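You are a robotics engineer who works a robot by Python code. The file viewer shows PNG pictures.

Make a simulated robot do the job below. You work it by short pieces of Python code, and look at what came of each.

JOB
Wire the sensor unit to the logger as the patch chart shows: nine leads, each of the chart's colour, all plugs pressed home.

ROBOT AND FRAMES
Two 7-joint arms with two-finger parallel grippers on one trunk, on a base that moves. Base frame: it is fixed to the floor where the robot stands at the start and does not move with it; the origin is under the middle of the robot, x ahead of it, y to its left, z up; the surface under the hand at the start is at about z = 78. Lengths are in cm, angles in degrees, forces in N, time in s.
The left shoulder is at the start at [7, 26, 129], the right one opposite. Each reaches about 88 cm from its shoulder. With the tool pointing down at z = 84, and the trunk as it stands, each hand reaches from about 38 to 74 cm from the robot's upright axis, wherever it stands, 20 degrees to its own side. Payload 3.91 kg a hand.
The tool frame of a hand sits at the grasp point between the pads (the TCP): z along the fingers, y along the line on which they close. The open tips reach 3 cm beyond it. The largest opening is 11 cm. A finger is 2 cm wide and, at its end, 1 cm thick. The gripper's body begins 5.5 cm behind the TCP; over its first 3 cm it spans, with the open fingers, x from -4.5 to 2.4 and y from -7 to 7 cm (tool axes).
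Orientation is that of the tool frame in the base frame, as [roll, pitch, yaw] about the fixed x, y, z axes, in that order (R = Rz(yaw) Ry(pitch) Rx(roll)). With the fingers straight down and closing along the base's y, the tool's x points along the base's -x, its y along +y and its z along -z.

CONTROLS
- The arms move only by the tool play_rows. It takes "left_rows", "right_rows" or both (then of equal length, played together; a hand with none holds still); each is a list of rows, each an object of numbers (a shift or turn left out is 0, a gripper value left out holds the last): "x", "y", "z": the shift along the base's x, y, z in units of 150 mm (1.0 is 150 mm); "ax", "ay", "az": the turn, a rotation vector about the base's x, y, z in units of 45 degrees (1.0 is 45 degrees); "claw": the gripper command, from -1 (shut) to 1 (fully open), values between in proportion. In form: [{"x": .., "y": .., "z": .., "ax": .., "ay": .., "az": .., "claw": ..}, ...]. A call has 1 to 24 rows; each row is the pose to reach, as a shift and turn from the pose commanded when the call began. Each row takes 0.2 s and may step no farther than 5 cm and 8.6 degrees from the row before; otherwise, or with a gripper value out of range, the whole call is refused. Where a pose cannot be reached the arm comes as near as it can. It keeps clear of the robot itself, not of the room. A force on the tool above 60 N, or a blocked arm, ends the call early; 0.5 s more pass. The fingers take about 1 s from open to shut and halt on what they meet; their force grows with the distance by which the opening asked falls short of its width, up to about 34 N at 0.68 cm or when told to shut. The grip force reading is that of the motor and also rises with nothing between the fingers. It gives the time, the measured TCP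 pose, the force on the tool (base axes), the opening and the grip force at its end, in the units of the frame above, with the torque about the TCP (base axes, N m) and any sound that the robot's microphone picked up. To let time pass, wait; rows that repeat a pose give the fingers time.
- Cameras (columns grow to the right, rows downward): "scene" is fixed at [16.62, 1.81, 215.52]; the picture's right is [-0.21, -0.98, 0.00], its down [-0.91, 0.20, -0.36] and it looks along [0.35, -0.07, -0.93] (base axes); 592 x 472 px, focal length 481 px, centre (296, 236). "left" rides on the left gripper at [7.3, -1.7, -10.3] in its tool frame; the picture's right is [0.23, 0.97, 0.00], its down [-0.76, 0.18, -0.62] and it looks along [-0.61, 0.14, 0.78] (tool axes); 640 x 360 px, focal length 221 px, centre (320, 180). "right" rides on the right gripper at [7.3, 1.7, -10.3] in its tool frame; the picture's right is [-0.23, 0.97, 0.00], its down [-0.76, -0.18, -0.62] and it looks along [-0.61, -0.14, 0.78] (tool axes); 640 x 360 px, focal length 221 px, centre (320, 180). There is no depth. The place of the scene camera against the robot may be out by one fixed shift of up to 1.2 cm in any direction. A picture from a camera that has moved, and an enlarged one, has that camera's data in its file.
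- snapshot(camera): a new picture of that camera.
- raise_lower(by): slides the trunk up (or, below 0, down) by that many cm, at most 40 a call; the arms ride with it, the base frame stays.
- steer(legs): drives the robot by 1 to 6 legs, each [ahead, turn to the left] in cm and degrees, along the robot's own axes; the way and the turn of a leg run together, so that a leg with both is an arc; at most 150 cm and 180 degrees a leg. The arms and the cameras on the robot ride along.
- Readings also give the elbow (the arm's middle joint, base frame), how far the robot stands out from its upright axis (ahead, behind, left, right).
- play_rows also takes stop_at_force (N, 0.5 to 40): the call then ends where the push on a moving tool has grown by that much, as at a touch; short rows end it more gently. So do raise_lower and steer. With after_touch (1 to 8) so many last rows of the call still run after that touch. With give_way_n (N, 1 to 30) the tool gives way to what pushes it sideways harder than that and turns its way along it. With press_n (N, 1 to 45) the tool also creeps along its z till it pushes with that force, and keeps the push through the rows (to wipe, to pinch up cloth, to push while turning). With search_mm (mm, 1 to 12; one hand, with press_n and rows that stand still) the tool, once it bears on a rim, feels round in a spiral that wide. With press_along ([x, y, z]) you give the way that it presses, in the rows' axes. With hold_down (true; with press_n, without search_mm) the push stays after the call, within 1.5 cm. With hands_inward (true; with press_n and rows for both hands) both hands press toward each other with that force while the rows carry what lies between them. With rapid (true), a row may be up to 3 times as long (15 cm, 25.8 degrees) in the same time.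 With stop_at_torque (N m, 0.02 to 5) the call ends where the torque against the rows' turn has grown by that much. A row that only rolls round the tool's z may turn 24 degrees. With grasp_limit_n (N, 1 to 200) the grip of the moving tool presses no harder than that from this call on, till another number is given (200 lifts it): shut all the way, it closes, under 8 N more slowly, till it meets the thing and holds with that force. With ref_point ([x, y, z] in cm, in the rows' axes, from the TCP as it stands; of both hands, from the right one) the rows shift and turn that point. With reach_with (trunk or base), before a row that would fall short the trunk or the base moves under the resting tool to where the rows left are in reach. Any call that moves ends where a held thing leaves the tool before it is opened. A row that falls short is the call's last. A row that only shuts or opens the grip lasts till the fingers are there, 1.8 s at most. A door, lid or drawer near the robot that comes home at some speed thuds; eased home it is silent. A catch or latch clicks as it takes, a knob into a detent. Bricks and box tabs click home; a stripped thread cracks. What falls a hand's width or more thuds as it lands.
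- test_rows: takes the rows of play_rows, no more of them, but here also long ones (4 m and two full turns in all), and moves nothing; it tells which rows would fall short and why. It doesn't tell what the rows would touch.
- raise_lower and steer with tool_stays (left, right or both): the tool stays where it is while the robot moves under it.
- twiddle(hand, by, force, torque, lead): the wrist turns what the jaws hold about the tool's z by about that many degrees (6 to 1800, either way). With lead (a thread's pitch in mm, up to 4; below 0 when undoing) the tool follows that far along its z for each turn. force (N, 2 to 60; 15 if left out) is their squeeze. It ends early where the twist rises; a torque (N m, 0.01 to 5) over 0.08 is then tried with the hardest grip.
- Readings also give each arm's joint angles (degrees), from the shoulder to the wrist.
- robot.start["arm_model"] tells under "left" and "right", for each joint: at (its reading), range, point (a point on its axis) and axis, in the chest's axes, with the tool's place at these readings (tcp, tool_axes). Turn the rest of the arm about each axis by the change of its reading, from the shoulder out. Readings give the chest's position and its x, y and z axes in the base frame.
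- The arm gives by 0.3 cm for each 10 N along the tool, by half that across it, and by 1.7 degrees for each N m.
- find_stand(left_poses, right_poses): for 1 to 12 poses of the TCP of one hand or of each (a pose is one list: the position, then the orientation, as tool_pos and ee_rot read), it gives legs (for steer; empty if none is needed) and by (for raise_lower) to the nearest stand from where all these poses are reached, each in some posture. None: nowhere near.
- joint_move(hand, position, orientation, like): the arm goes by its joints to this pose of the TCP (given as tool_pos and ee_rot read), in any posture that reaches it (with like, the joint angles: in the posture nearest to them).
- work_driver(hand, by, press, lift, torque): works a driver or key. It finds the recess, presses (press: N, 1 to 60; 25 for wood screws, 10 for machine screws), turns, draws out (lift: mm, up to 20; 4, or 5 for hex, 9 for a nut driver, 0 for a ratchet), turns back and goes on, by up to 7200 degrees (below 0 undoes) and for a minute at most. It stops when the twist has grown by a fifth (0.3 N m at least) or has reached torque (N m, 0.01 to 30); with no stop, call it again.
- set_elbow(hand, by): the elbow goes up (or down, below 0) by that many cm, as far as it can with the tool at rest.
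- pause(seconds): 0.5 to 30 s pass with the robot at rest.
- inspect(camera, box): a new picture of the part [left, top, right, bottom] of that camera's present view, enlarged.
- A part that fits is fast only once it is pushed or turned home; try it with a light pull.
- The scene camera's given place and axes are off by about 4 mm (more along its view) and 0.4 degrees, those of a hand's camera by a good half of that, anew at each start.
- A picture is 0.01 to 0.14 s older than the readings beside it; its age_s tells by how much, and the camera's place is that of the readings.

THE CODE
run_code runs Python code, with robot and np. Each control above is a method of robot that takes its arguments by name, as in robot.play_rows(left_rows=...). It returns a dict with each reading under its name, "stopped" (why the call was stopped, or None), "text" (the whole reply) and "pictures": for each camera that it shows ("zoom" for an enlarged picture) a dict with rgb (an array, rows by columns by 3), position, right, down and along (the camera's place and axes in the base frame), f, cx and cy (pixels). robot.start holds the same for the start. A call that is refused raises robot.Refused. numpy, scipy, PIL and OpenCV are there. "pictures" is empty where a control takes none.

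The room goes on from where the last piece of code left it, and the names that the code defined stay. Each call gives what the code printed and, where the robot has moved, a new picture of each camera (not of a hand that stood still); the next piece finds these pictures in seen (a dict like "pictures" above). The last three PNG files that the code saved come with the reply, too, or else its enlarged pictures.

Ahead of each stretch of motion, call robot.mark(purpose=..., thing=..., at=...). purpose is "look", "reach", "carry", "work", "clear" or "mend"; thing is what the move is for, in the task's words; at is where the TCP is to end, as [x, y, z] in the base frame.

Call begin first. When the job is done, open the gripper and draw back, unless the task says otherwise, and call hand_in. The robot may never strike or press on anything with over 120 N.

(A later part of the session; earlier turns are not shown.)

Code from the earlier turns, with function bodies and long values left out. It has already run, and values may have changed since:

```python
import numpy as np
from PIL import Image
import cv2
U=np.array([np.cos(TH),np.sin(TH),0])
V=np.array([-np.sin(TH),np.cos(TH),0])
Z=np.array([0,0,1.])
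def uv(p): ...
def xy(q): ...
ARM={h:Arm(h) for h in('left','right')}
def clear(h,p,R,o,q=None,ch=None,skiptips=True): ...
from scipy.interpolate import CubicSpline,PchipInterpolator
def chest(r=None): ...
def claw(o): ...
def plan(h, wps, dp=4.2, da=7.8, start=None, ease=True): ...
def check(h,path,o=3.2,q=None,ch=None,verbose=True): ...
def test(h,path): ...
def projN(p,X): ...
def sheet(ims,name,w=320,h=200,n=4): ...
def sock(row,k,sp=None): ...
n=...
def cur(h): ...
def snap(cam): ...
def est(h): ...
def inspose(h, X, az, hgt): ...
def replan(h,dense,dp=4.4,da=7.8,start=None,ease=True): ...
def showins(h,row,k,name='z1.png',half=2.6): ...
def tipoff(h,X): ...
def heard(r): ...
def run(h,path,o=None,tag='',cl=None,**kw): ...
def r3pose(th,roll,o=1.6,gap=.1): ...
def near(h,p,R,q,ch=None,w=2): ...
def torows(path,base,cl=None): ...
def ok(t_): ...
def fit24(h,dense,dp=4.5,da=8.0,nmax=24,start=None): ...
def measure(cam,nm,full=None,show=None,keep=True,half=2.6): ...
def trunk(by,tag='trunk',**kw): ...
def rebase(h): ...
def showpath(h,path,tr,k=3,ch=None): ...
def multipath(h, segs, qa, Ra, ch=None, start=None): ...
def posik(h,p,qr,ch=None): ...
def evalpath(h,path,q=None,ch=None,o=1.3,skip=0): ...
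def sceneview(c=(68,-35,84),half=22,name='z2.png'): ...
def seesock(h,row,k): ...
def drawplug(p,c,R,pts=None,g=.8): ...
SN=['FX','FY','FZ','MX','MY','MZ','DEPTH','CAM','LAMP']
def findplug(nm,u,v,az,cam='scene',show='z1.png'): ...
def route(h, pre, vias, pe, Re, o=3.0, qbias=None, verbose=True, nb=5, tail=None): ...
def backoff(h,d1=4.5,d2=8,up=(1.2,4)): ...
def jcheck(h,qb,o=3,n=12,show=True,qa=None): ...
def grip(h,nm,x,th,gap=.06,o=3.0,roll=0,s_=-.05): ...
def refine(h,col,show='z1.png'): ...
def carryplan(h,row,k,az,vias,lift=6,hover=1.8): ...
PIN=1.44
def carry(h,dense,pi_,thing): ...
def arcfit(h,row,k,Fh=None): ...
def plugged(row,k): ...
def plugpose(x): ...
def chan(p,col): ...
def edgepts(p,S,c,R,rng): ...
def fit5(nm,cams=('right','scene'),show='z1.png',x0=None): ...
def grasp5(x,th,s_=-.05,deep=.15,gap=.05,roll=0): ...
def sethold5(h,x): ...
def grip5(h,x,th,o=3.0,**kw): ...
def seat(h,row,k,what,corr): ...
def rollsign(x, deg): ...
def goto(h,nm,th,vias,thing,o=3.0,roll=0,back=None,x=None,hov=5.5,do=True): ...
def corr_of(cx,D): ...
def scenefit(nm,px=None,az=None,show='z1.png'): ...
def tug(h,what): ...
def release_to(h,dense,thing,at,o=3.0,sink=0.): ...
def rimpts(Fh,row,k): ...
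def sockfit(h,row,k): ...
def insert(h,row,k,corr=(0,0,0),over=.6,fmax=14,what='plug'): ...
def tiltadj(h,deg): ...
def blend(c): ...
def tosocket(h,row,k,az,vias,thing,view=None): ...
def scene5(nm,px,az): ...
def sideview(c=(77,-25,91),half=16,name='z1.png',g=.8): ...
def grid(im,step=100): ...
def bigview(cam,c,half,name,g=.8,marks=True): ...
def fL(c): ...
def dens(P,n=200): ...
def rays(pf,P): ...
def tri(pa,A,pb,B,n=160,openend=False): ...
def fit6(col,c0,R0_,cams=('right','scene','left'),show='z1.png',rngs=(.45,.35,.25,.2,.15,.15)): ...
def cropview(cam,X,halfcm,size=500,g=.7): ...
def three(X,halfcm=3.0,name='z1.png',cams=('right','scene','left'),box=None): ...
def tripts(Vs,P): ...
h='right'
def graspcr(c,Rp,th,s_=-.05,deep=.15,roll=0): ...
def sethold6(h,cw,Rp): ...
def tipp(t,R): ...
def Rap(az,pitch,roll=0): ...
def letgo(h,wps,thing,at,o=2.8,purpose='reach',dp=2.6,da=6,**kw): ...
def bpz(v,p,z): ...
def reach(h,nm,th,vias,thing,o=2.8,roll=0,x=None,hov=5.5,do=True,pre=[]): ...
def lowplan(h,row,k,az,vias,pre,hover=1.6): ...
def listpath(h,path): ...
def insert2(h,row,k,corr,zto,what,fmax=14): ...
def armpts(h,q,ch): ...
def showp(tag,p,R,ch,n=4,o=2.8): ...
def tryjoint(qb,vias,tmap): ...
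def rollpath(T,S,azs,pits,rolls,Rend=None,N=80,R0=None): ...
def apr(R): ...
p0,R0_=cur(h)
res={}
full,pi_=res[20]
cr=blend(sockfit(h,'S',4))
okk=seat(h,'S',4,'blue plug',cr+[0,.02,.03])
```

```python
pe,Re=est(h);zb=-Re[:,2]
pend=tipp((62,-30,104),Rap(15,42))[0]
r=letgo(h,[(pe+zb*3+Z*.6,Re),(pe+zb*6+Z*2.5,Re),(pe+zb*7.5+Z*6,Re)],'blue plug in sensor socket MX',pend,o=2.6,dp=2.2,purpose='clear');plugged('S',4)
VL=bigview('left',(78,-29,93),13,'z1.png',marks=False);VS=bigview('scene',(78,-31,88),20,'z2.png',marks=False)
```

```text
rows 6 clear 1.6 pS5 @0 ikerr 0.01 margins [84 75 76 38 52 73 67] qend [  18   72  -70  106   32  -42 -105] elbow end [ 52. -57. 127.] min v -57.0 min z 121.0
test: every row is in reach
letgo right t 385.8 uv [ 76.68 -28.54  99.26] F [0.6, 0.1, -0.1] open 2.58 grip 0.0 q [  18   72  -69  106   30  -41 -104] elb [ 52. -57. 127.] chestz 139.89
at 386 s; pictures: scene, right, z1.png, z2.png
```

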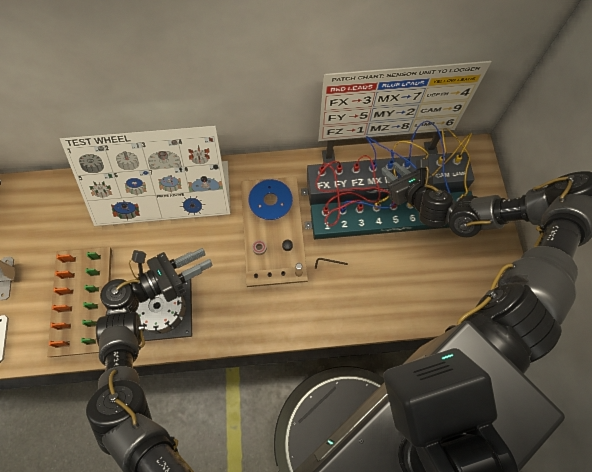

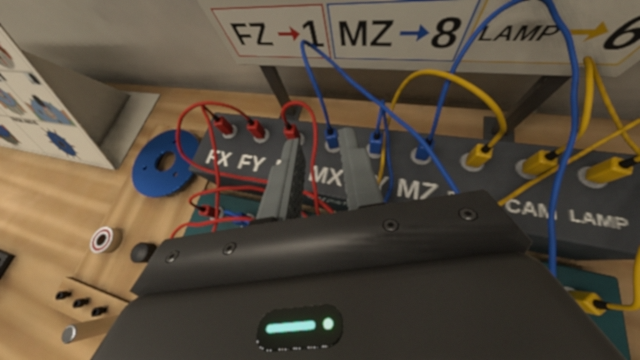

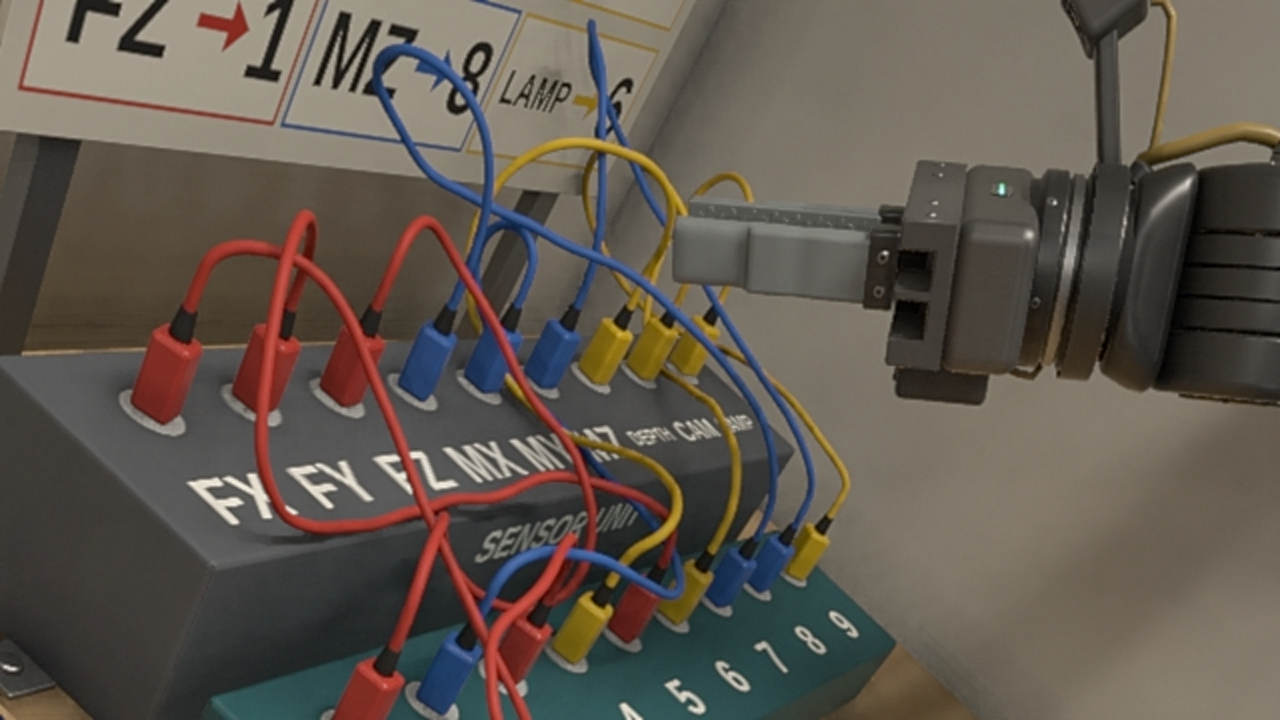

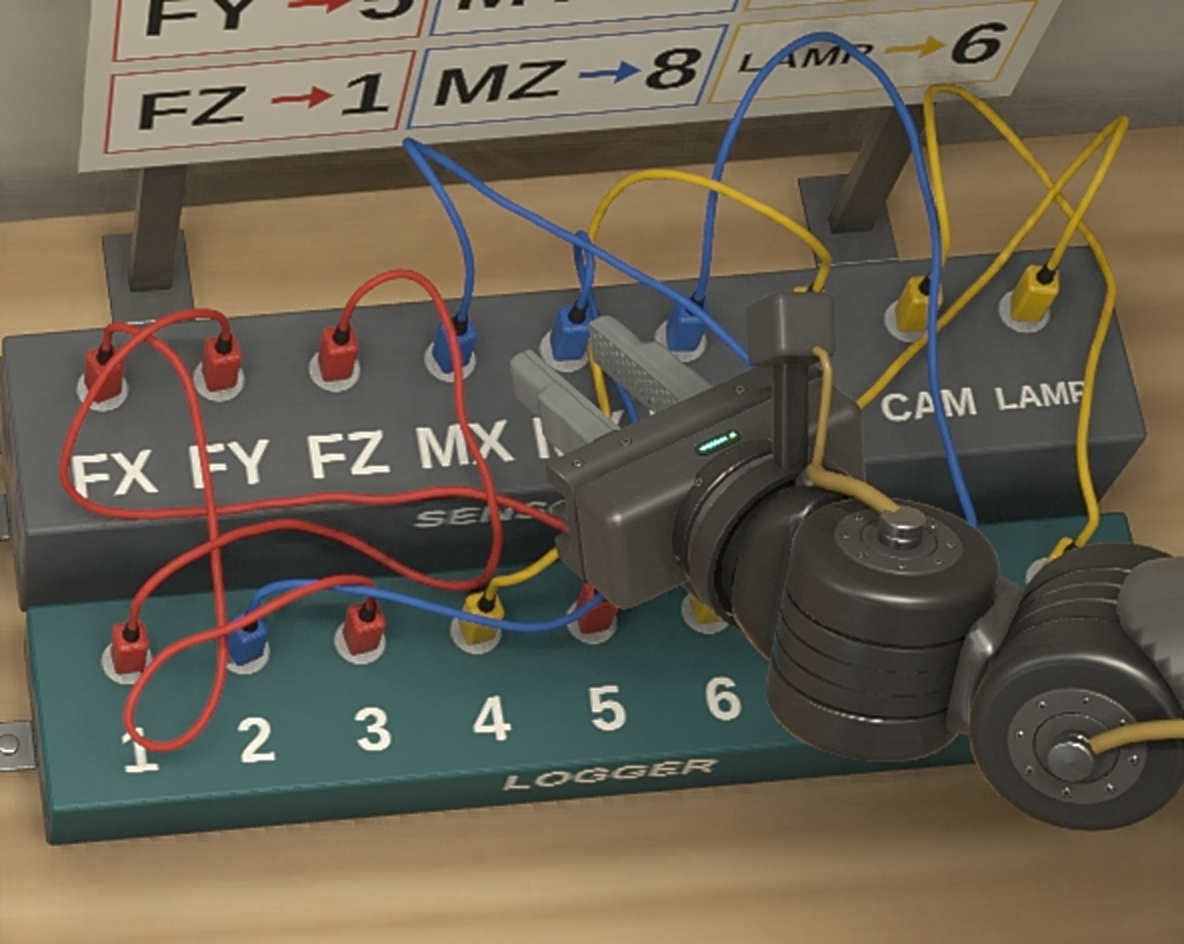

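```python
best=None
for tE,az,pt in[((56,-18,96),18,33),((56,-14,96),25,33),((58,-16,95),20,32),((54,-12,95),30,35)]:
    path=plan(h,[tipp((69,-25.5,99),Rap(20,32)),tipp(tE,Rap(az,pt))],dp=4,da=7);print(tE,end=' ');check(h,path,8);t_=test(h,path);mg=evalpath(h,path)[0]
    if ok(t_) and (best is None or mg>best[0]+3): best=(mg,path)
path=best[1];print(best[0],uv(path[-1][0]))
robot.mark(purpose='clear',thing='the wired sensor unit and logger',at=path[-1][0].tolist())
n=len(path);r=run(h,path,cl=[claw(2.6)]*2+list(np.linspace(claw(2.6),1,n-1)[1:]),tag='clear')
VL=bigview('left',(79,-27,90),13,'z1.png',marks=False);VS=bigview('scene',(81,-32,88),23,'z2.png',marks=False)
```

```text
(56, -18, 96) rows 8 clear 7.8 wall @1 ikerr 1.07 margins [61 64 74 13  1 63  1] qend [  -5   41  -67  128   83  -42 -171] elbow end [ 39. -51. 110.] min v -58.0 min z 110.0
test: right hand would fall short: row 6, 7, 8 (row 6: joint 5, 7 at its end (1 is at the shoulder); short by 1.0 cm and 0.0 degrees; another posture of the arm reaches the last pose; with reach_with the robot looks for a place from which the rows are in reach)
(56, -14, 96) rows 9 clear 7.7 wall @1 ikerr 0.81 margins [69 65 70 13  1 64  1] qend [   4   42  -77  127   83  -45 -171] elbow end [ 43. -48. 110.] min v -58.0 min z 110.0
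test: right hand would fall short: row 7, 8, 9 (row 7: joint 5, 7 at its end (1 is at the shoulder); short by 1.2 cm and 0.0 degrees; another posture of the arm reaches the last pose; with reach_with the robot looks for a place from which the rows are in reach)
(58, -16, 95) rows 8 clear 7.7 wall @1 ikerr 0.55 margins [66 63 74 16  1 63  1] qend [   1   40  -70  124   83  -45 -171] elbow end [ 41. -49. 109.] min v -58.0 min z 109.0
test: right hand would fall short: row 7, 8 (row 7: joint 5, 7 at its end (1 is at the shoulder); short by 2.2 cm and 0.0 degrees; another posture of the arm reaches the last pose; with reach_with the robot looks for a place from which the rows are in reach)
(54, -12, 95) rows 9 clear 7.7 wall @1 ikerr 0.68 margins [68 64 64 12  1 64  1] qend [   8   41  -83  127   83  -47 -171] elbow end [ 44. -47. 110.] min v -58.0 min z 110.0
test: right hand would fall short: row 7, 8, 9 (row 7: joint 5, 7 at its end (1 is at the shoulder); short by 1.2 cm and 0.0 degrees; another posture of the arm reaches the last pose; with reach_with the robot looks for a place from which the rows are in reach)
Traceback (most recent call last):
  File "code187", line 5, in <module>
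    path=best[1];print(best[0],uv(path[-1][0]))
         ~~~~^^^
TypeError: 'NoneType' object is not subscriptable
at 386 s; pictures: scene
```

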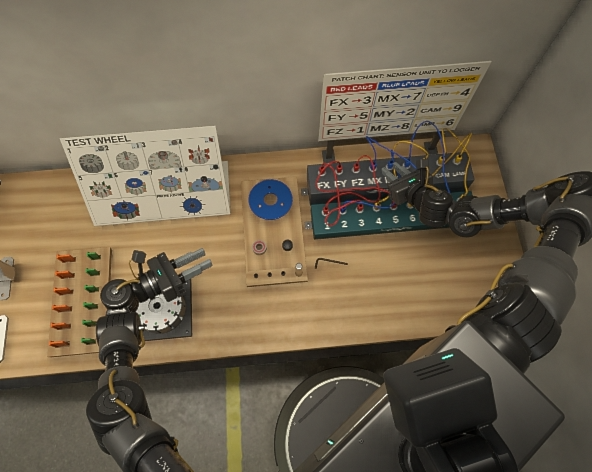

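```python
out=[]
for tE in[(57,-14,96),(58,-8,97),(54,-10,96),(56,-20,95),(58,-30,94)]:
  for az in(20,35,50):
    for pt in(38,48,58):
        path=plan(h,[tipp((69,-25,99),Rap((20+az)/2-3,(30+pt)/2)),tipp(tE,Rap(az,pt))],dp=4,da=7);mg,er,ev,ez,tr=evalpath(h,path)
        el=uv(chest()[1]@ARM[h].fk(tr[-1][0])[2][3]+chest()[0])
        if er<.2 and mg>9 and ev>-61: out.append((mg,tE,az,pt,len(path),ev,el.round(),np.round(tr[-1][0]).astype(int)))
for o_ in sorted(out,key=lambda o:(o[3],-o[0])): print(round(o_[0]),*o_[1:5],round(o_[5]),*o_[6:])
```

```text
16 (58, -30, 94) 35 38 8 -61 [ 48. -61. 126.] [  -4   74  -81  125   59  -31 -133]
16 (56, -20, 95) 50 38 8 -59 [ 49. -58. 124.] [   6   70  -79  128   42  -34 -138]
15 (57, -14, 96) 50 38 8 -59 [ 50. -55. 121.] [  12   63  -77  128   36  -44 -137]
15 (58, -8, 97) 50 38 9 -59 [ 52. -50. 118.] [  19   56  -75  127   29  -52 -134]
13 (56, -20, 95) 35 38 8 -58 [ 46. -56. 117.] [   0   58  -76  131   65  -45 -155]
13 (54, -10, 96) 50 38 10 -59 [ 48. -52. 115.] [  11   53  -76  130   44  -50 -150]
14 (58, -30, 94) 35 48 8 -61 [ 49. -61. 130.] [   3   79  -80  129   41  -42 -121]
13 (58, -8, 97) 50 48 9 -59 [ 56. -48. 121.] [ 33  57 -74 128 -13 -60 -97]
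13 (57, -14, 96) 50 48 8 -59 [ 53. -54. 123.] [  22   65  -74  131    7  -55 -113]
13 (56, -20, 95) 50 48 8 -59 [ 51. -58. 126.] [  13   73  -76  131   21  -46 -122]
12 (58, -8, 97) 35 48 9 -58 [ 49. -46. 113.] [  16   46  -65  128   32  -77 -138]
12 (58, -30, 94) 20 48 8 -59 [ 48. -59. 124.] [  -1   70  -77  132   61  -55 -133]
11 (57, -14, 96) 35 48 8 -58 [ 49. -51. 116.] [  12   54  -71  132   43  -69 -142]
11 (54, -10, 96) 50 48 10 -59 [ 52. -51. 119.] [  21   57  -76  132   14  -63 -122]
10 (56, -20, 95) 35 48 8 -58 [ 48. -56. 120.] [   6   63  -74  134   47  -60 -140]
16 (58, -30, 94) 50 58 8 -61 [ 51. -61. 135.] [  14   86  -76  127    4  -33 -105]
13 (58, -8, 97) 50 58 9 -59 [ 59. -43. 123.] [ 47  52 -74 126 -59 -55 -55]
13 (58, -30, 94) 35 58 7 -60 [ 51. -60. 133.] [ 13  83 -76 130   8 -47 -96]
13 (57, -14, 96) 50 58 8 -59 [ 57. -50. 124.] [ 37  62 -73 131 -42 -55 -71]
12 (56, -20, 95) 50 58 8 -59 [ 53. -56. 127.] [ 25  73 -73 132 -18 -51 -92]
11 (58, -30, 94) 20 58 8 -59 [ 51. -59. 130.] [ 12  79 -74 133   7 -62 -85]
11 (57, -14, 96) 35 58 8 -58 [ 59. -43. 124.] [ 49  53 -82 132 -70 -66 -26]
10 (54, -10, 96) 50 58 10 -59 [ 59. -43. 123.] [ 46  52 -80 132 -56 -62 -52]
10 (56, -20, 95) 35 58 8 -58 [ 54. -54. 125.] [ 29  68 -75 134 -26 -65 -71]
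9 (54, -10, 96) 20 58 10 -58 [ 55. -42. 116.] [  34   44  -89  131   36  -96 -114]
at 386 s; pictures: none, as the robot has not moved
```

```python
path=plan(h,[tipp((69,-25,99),Rap(24.5,34)),tipp((56,-20,95),Rap(35,38))],dp=4,da=7);check(h,path,11);t_=test(h,path);assert ok(t_)
robot.mark(purpose='clear',thing='the wired sensor unit and logger',at=path[-1][0].tolist())
n=len(path);r=run(h,path,cl=[claw(2.6)]*2+list(np.linspace(claw(2.6),1,n-1)[1:]),tag='clear')
VL=bigview('left',(79,-27,90),13,'z1.png',marks=False);VS=bigview('scene',(81,-32,88),23,'z2.png',marks=False)
```

```text
rows 8 clear 7.4 wall @2 ikerr 0.02 margins [66 73 71 13 19 66 17] qend [   0   58  -76  131   65  -45 -155] elbow end [ 46. -56. 117.] min v -58.0 min z 117.0
test: every row is in reach
clear right t 387.7 uv [ 53.91 -21.28  96.69] F [0.2, -0.1, -0.1] open 10.98 grip 0.1 q [   0   58  -76  131   65  -45 -155] elb [ 46. -56. 117.] chestz 139.89
at 388 s; pictures: scene, right, z1.png, z2.png
```

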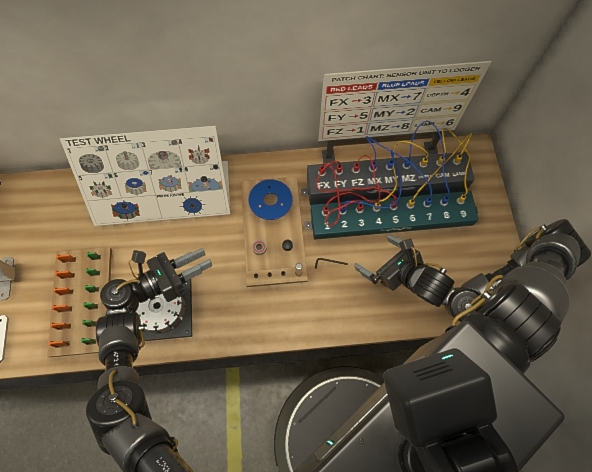

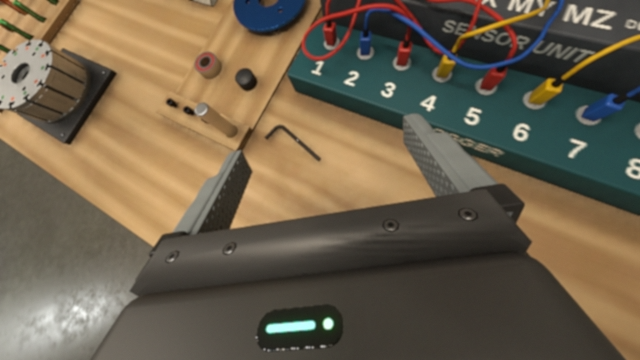

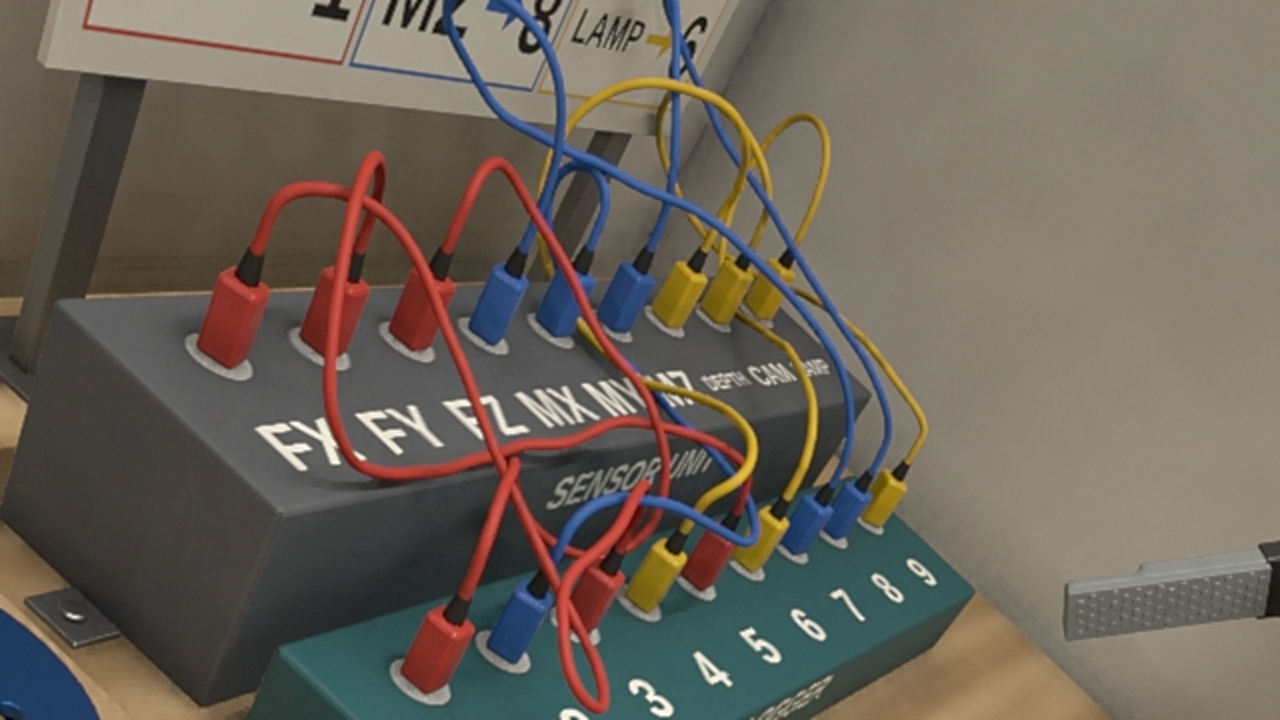

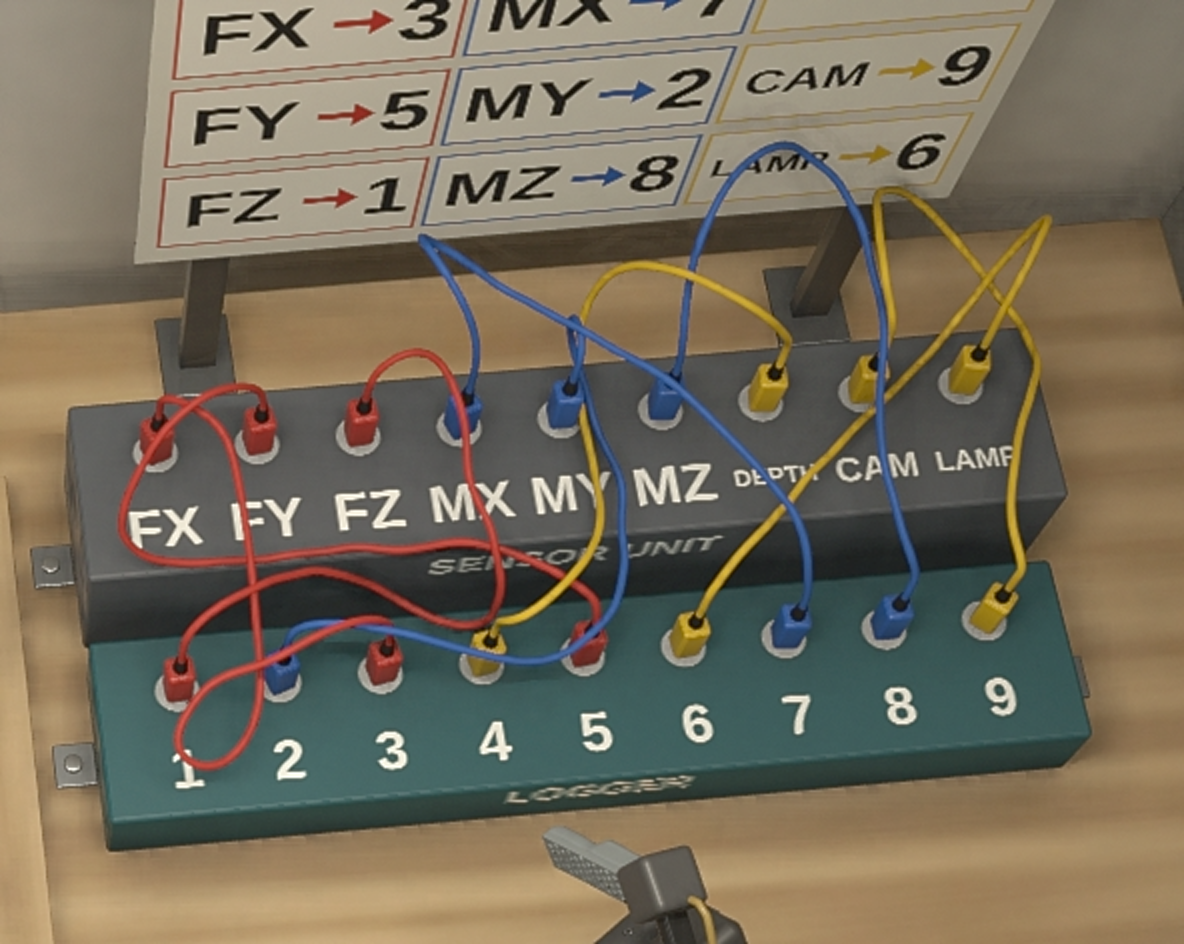

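```python
T=[]
for row in 'SL':
    for k in range(1,10):
        X=sock(row,k);v=cropview('left',X+Z*1.7,2.9,size=300,g=.75);im=v['rgb'].copy()
        for hgt,col in((0,(255,0,255)),(2.7,(0,255,0)),(3.8,(0,255,255))):
            if hgt==0:
                C=projN(v,X+1.08*(np.cos(np.linspace(0,6.3,40))[:,None]*U+np.sin(np.linspace(0,6.3,40))[:,None]*V))[0];cv2.polylines(im,[(C*16-8).astype(np.int32)],True,col,1,cv2.LINE_AA,4)
            else:
                q=projN(v,X+Z*hgt)[0];cv2.drawMarker(im,(int(q[0]),int(q[1])),col,cv2.MARKER_CROSS,12,1)
        cv2.putText(im,SN[k-1] if row=='S' else 'L%d'%k,(5,22),cv2.FONT_HERSHEY_SIMPLEX,.7,(255,255,255),2);T.append(im)
sheet(T,'z1.png',300,300,6)
s0=robot.start['pictures']['scene']['rgb'];s1=snap('scene')['rgb']
cr_=lambda s:cv2.resize(s[110:385,0:540],None,fx=2.2,fy=2.2,interpolation=cv2.INTER_CUBIC)
Image.fromarray(np.vstack([cr_(s0),cr_(s1)])).save('z2.png')
T=[]
for k in range(1,8):
    v=cropview('right',sock('L',k)+Z*1.3,3.4,size=400,g=.7);T.append(v['rgb'])
sheet(T,'z3.png',400,400,4)
```

```text
at 388 s; pictures: z1.png, z2.png, z3.png
```

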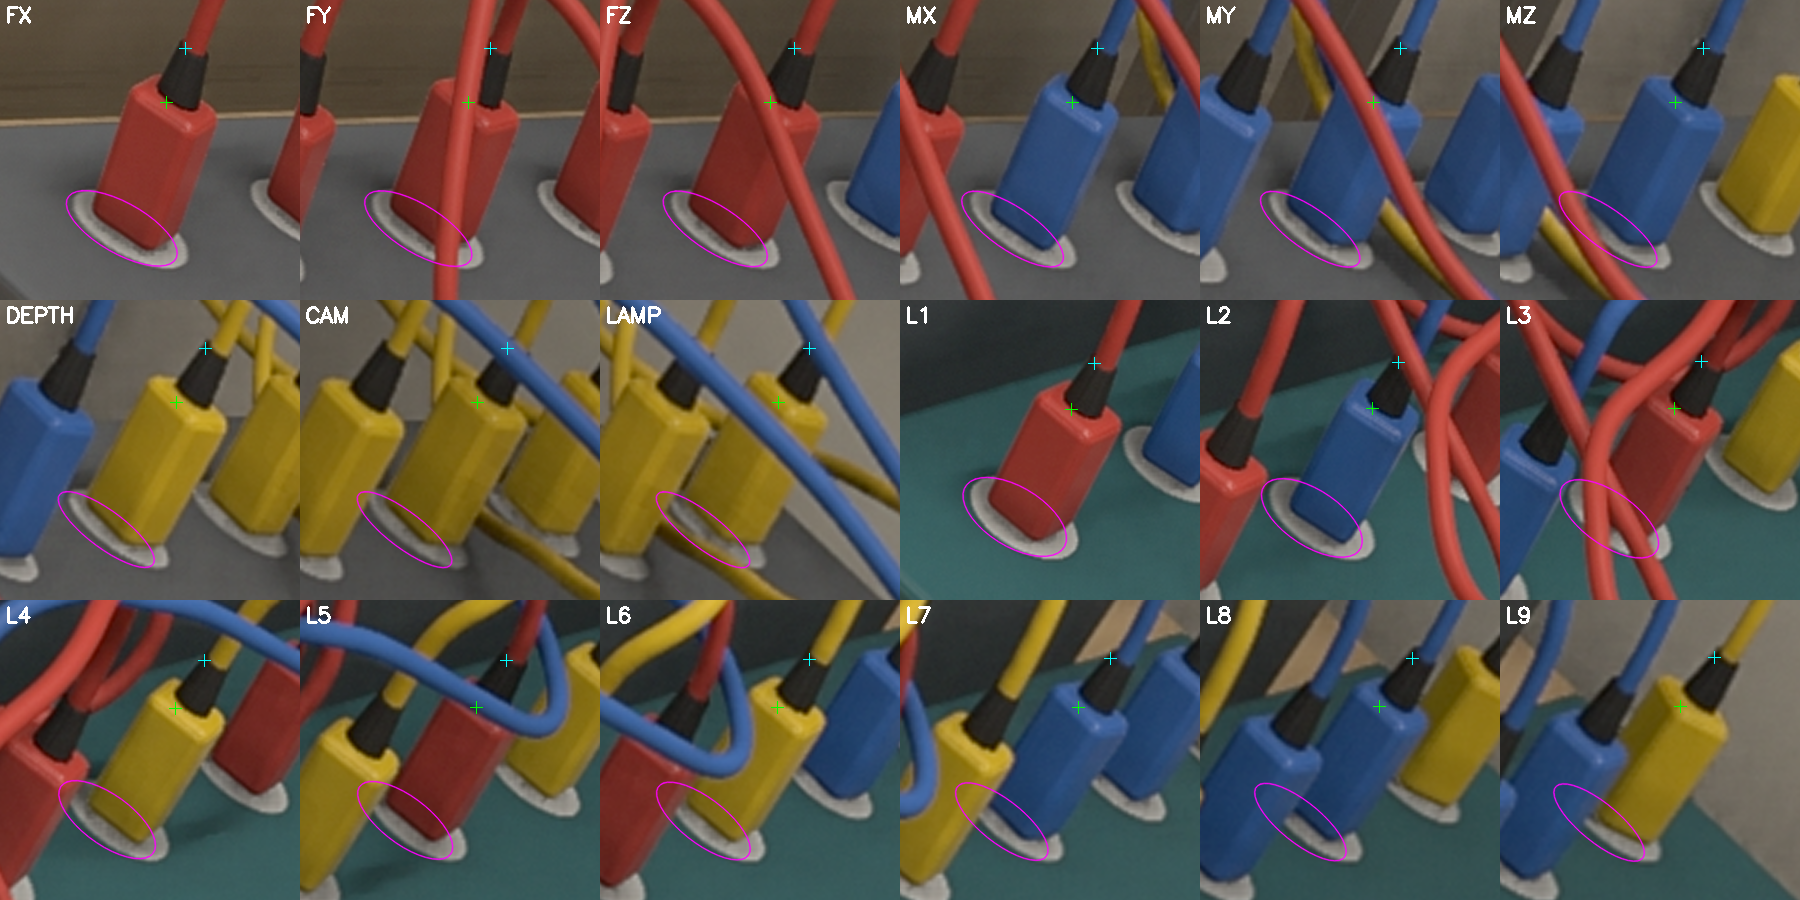

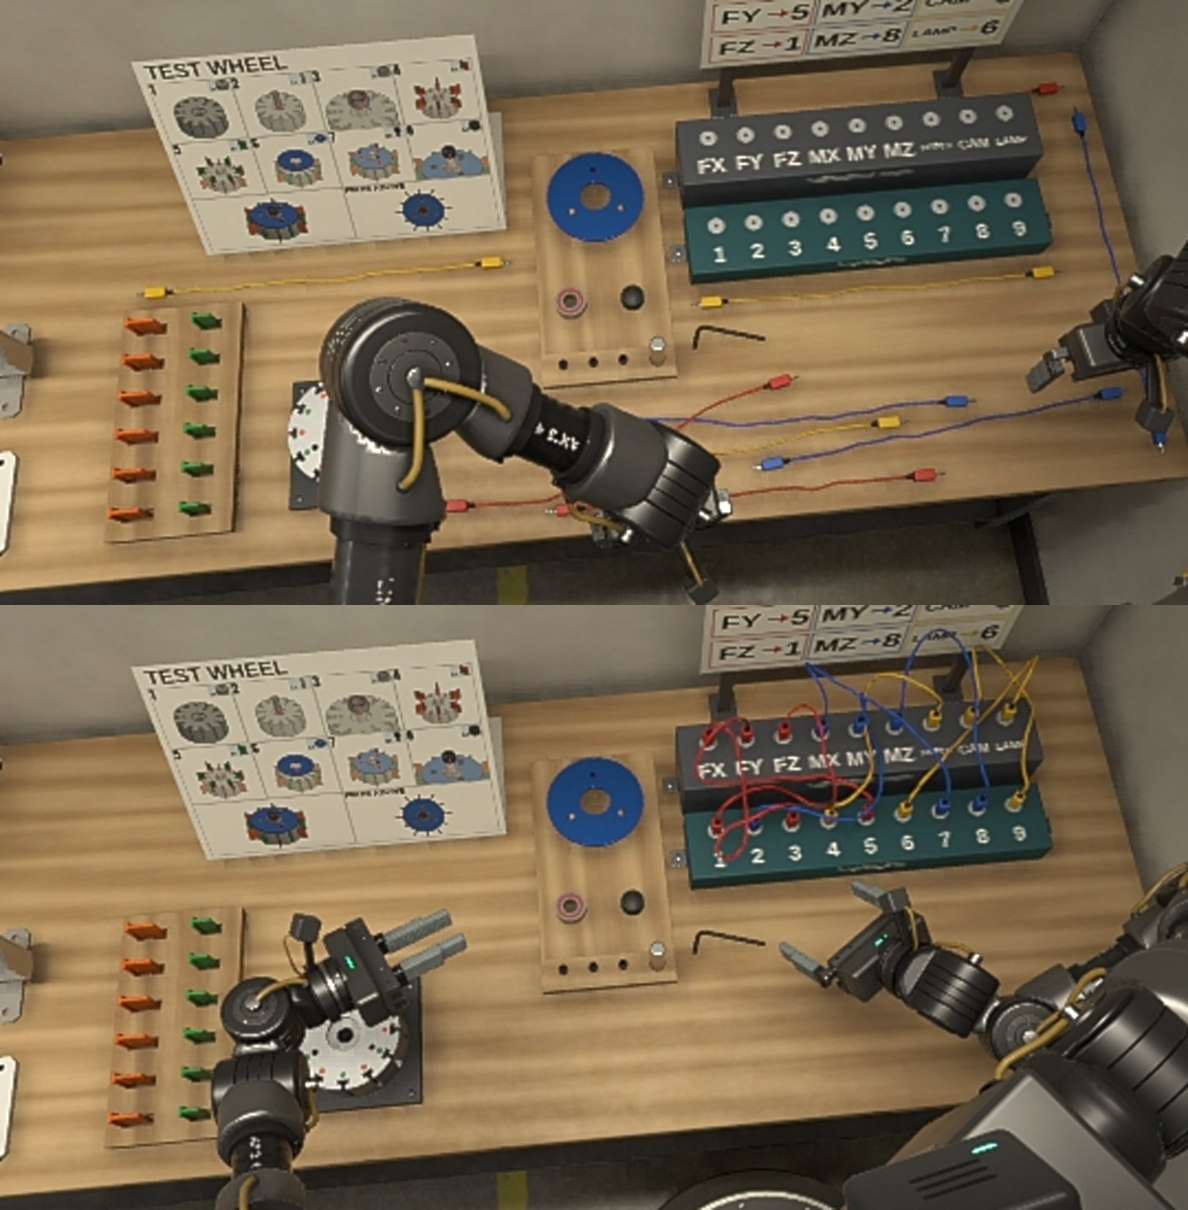

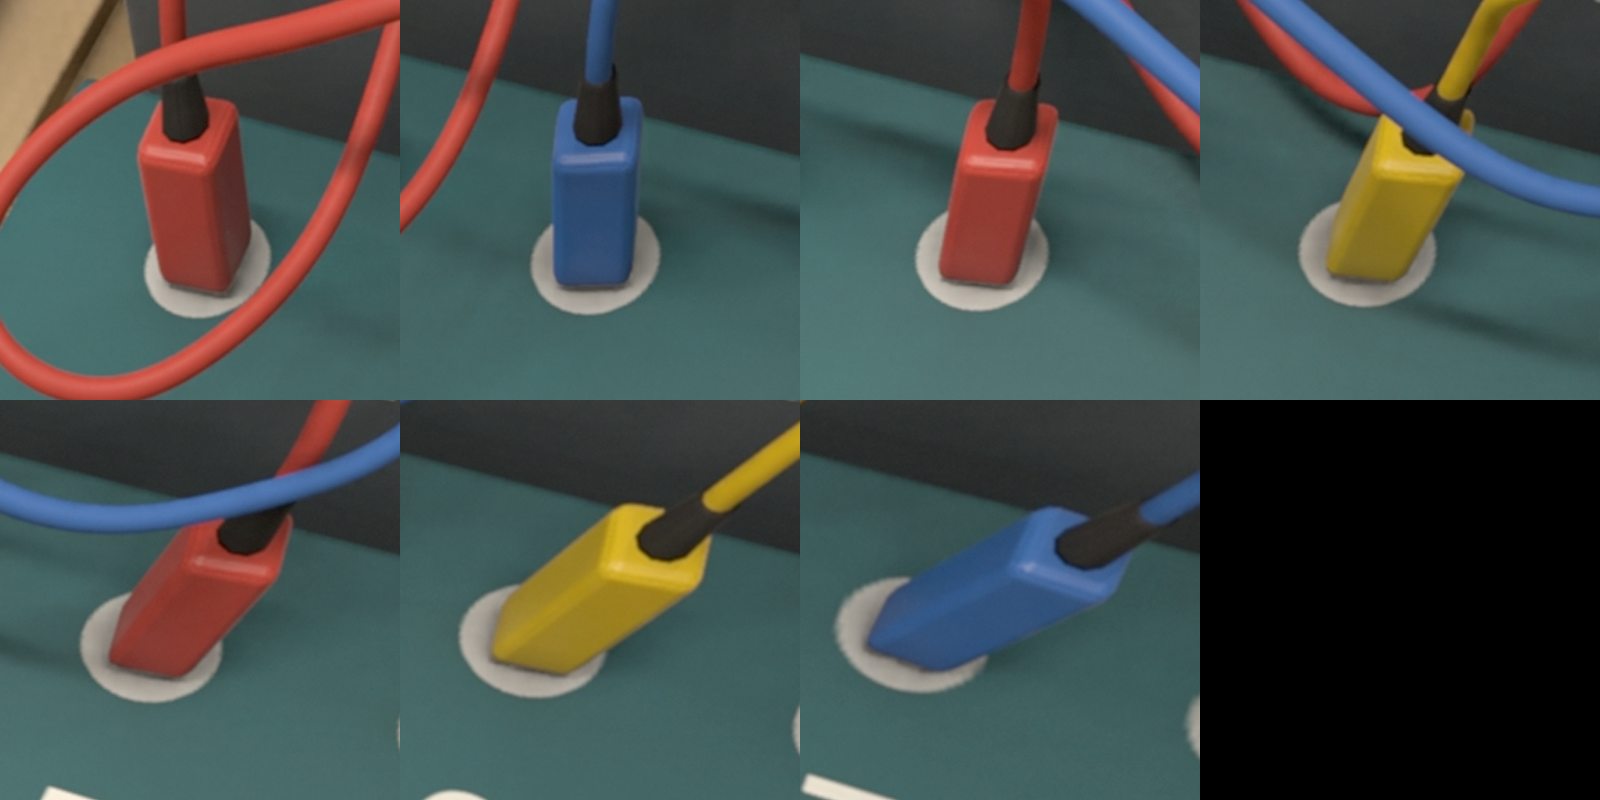

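Request:
hand_in()

```text
Handed in.
```

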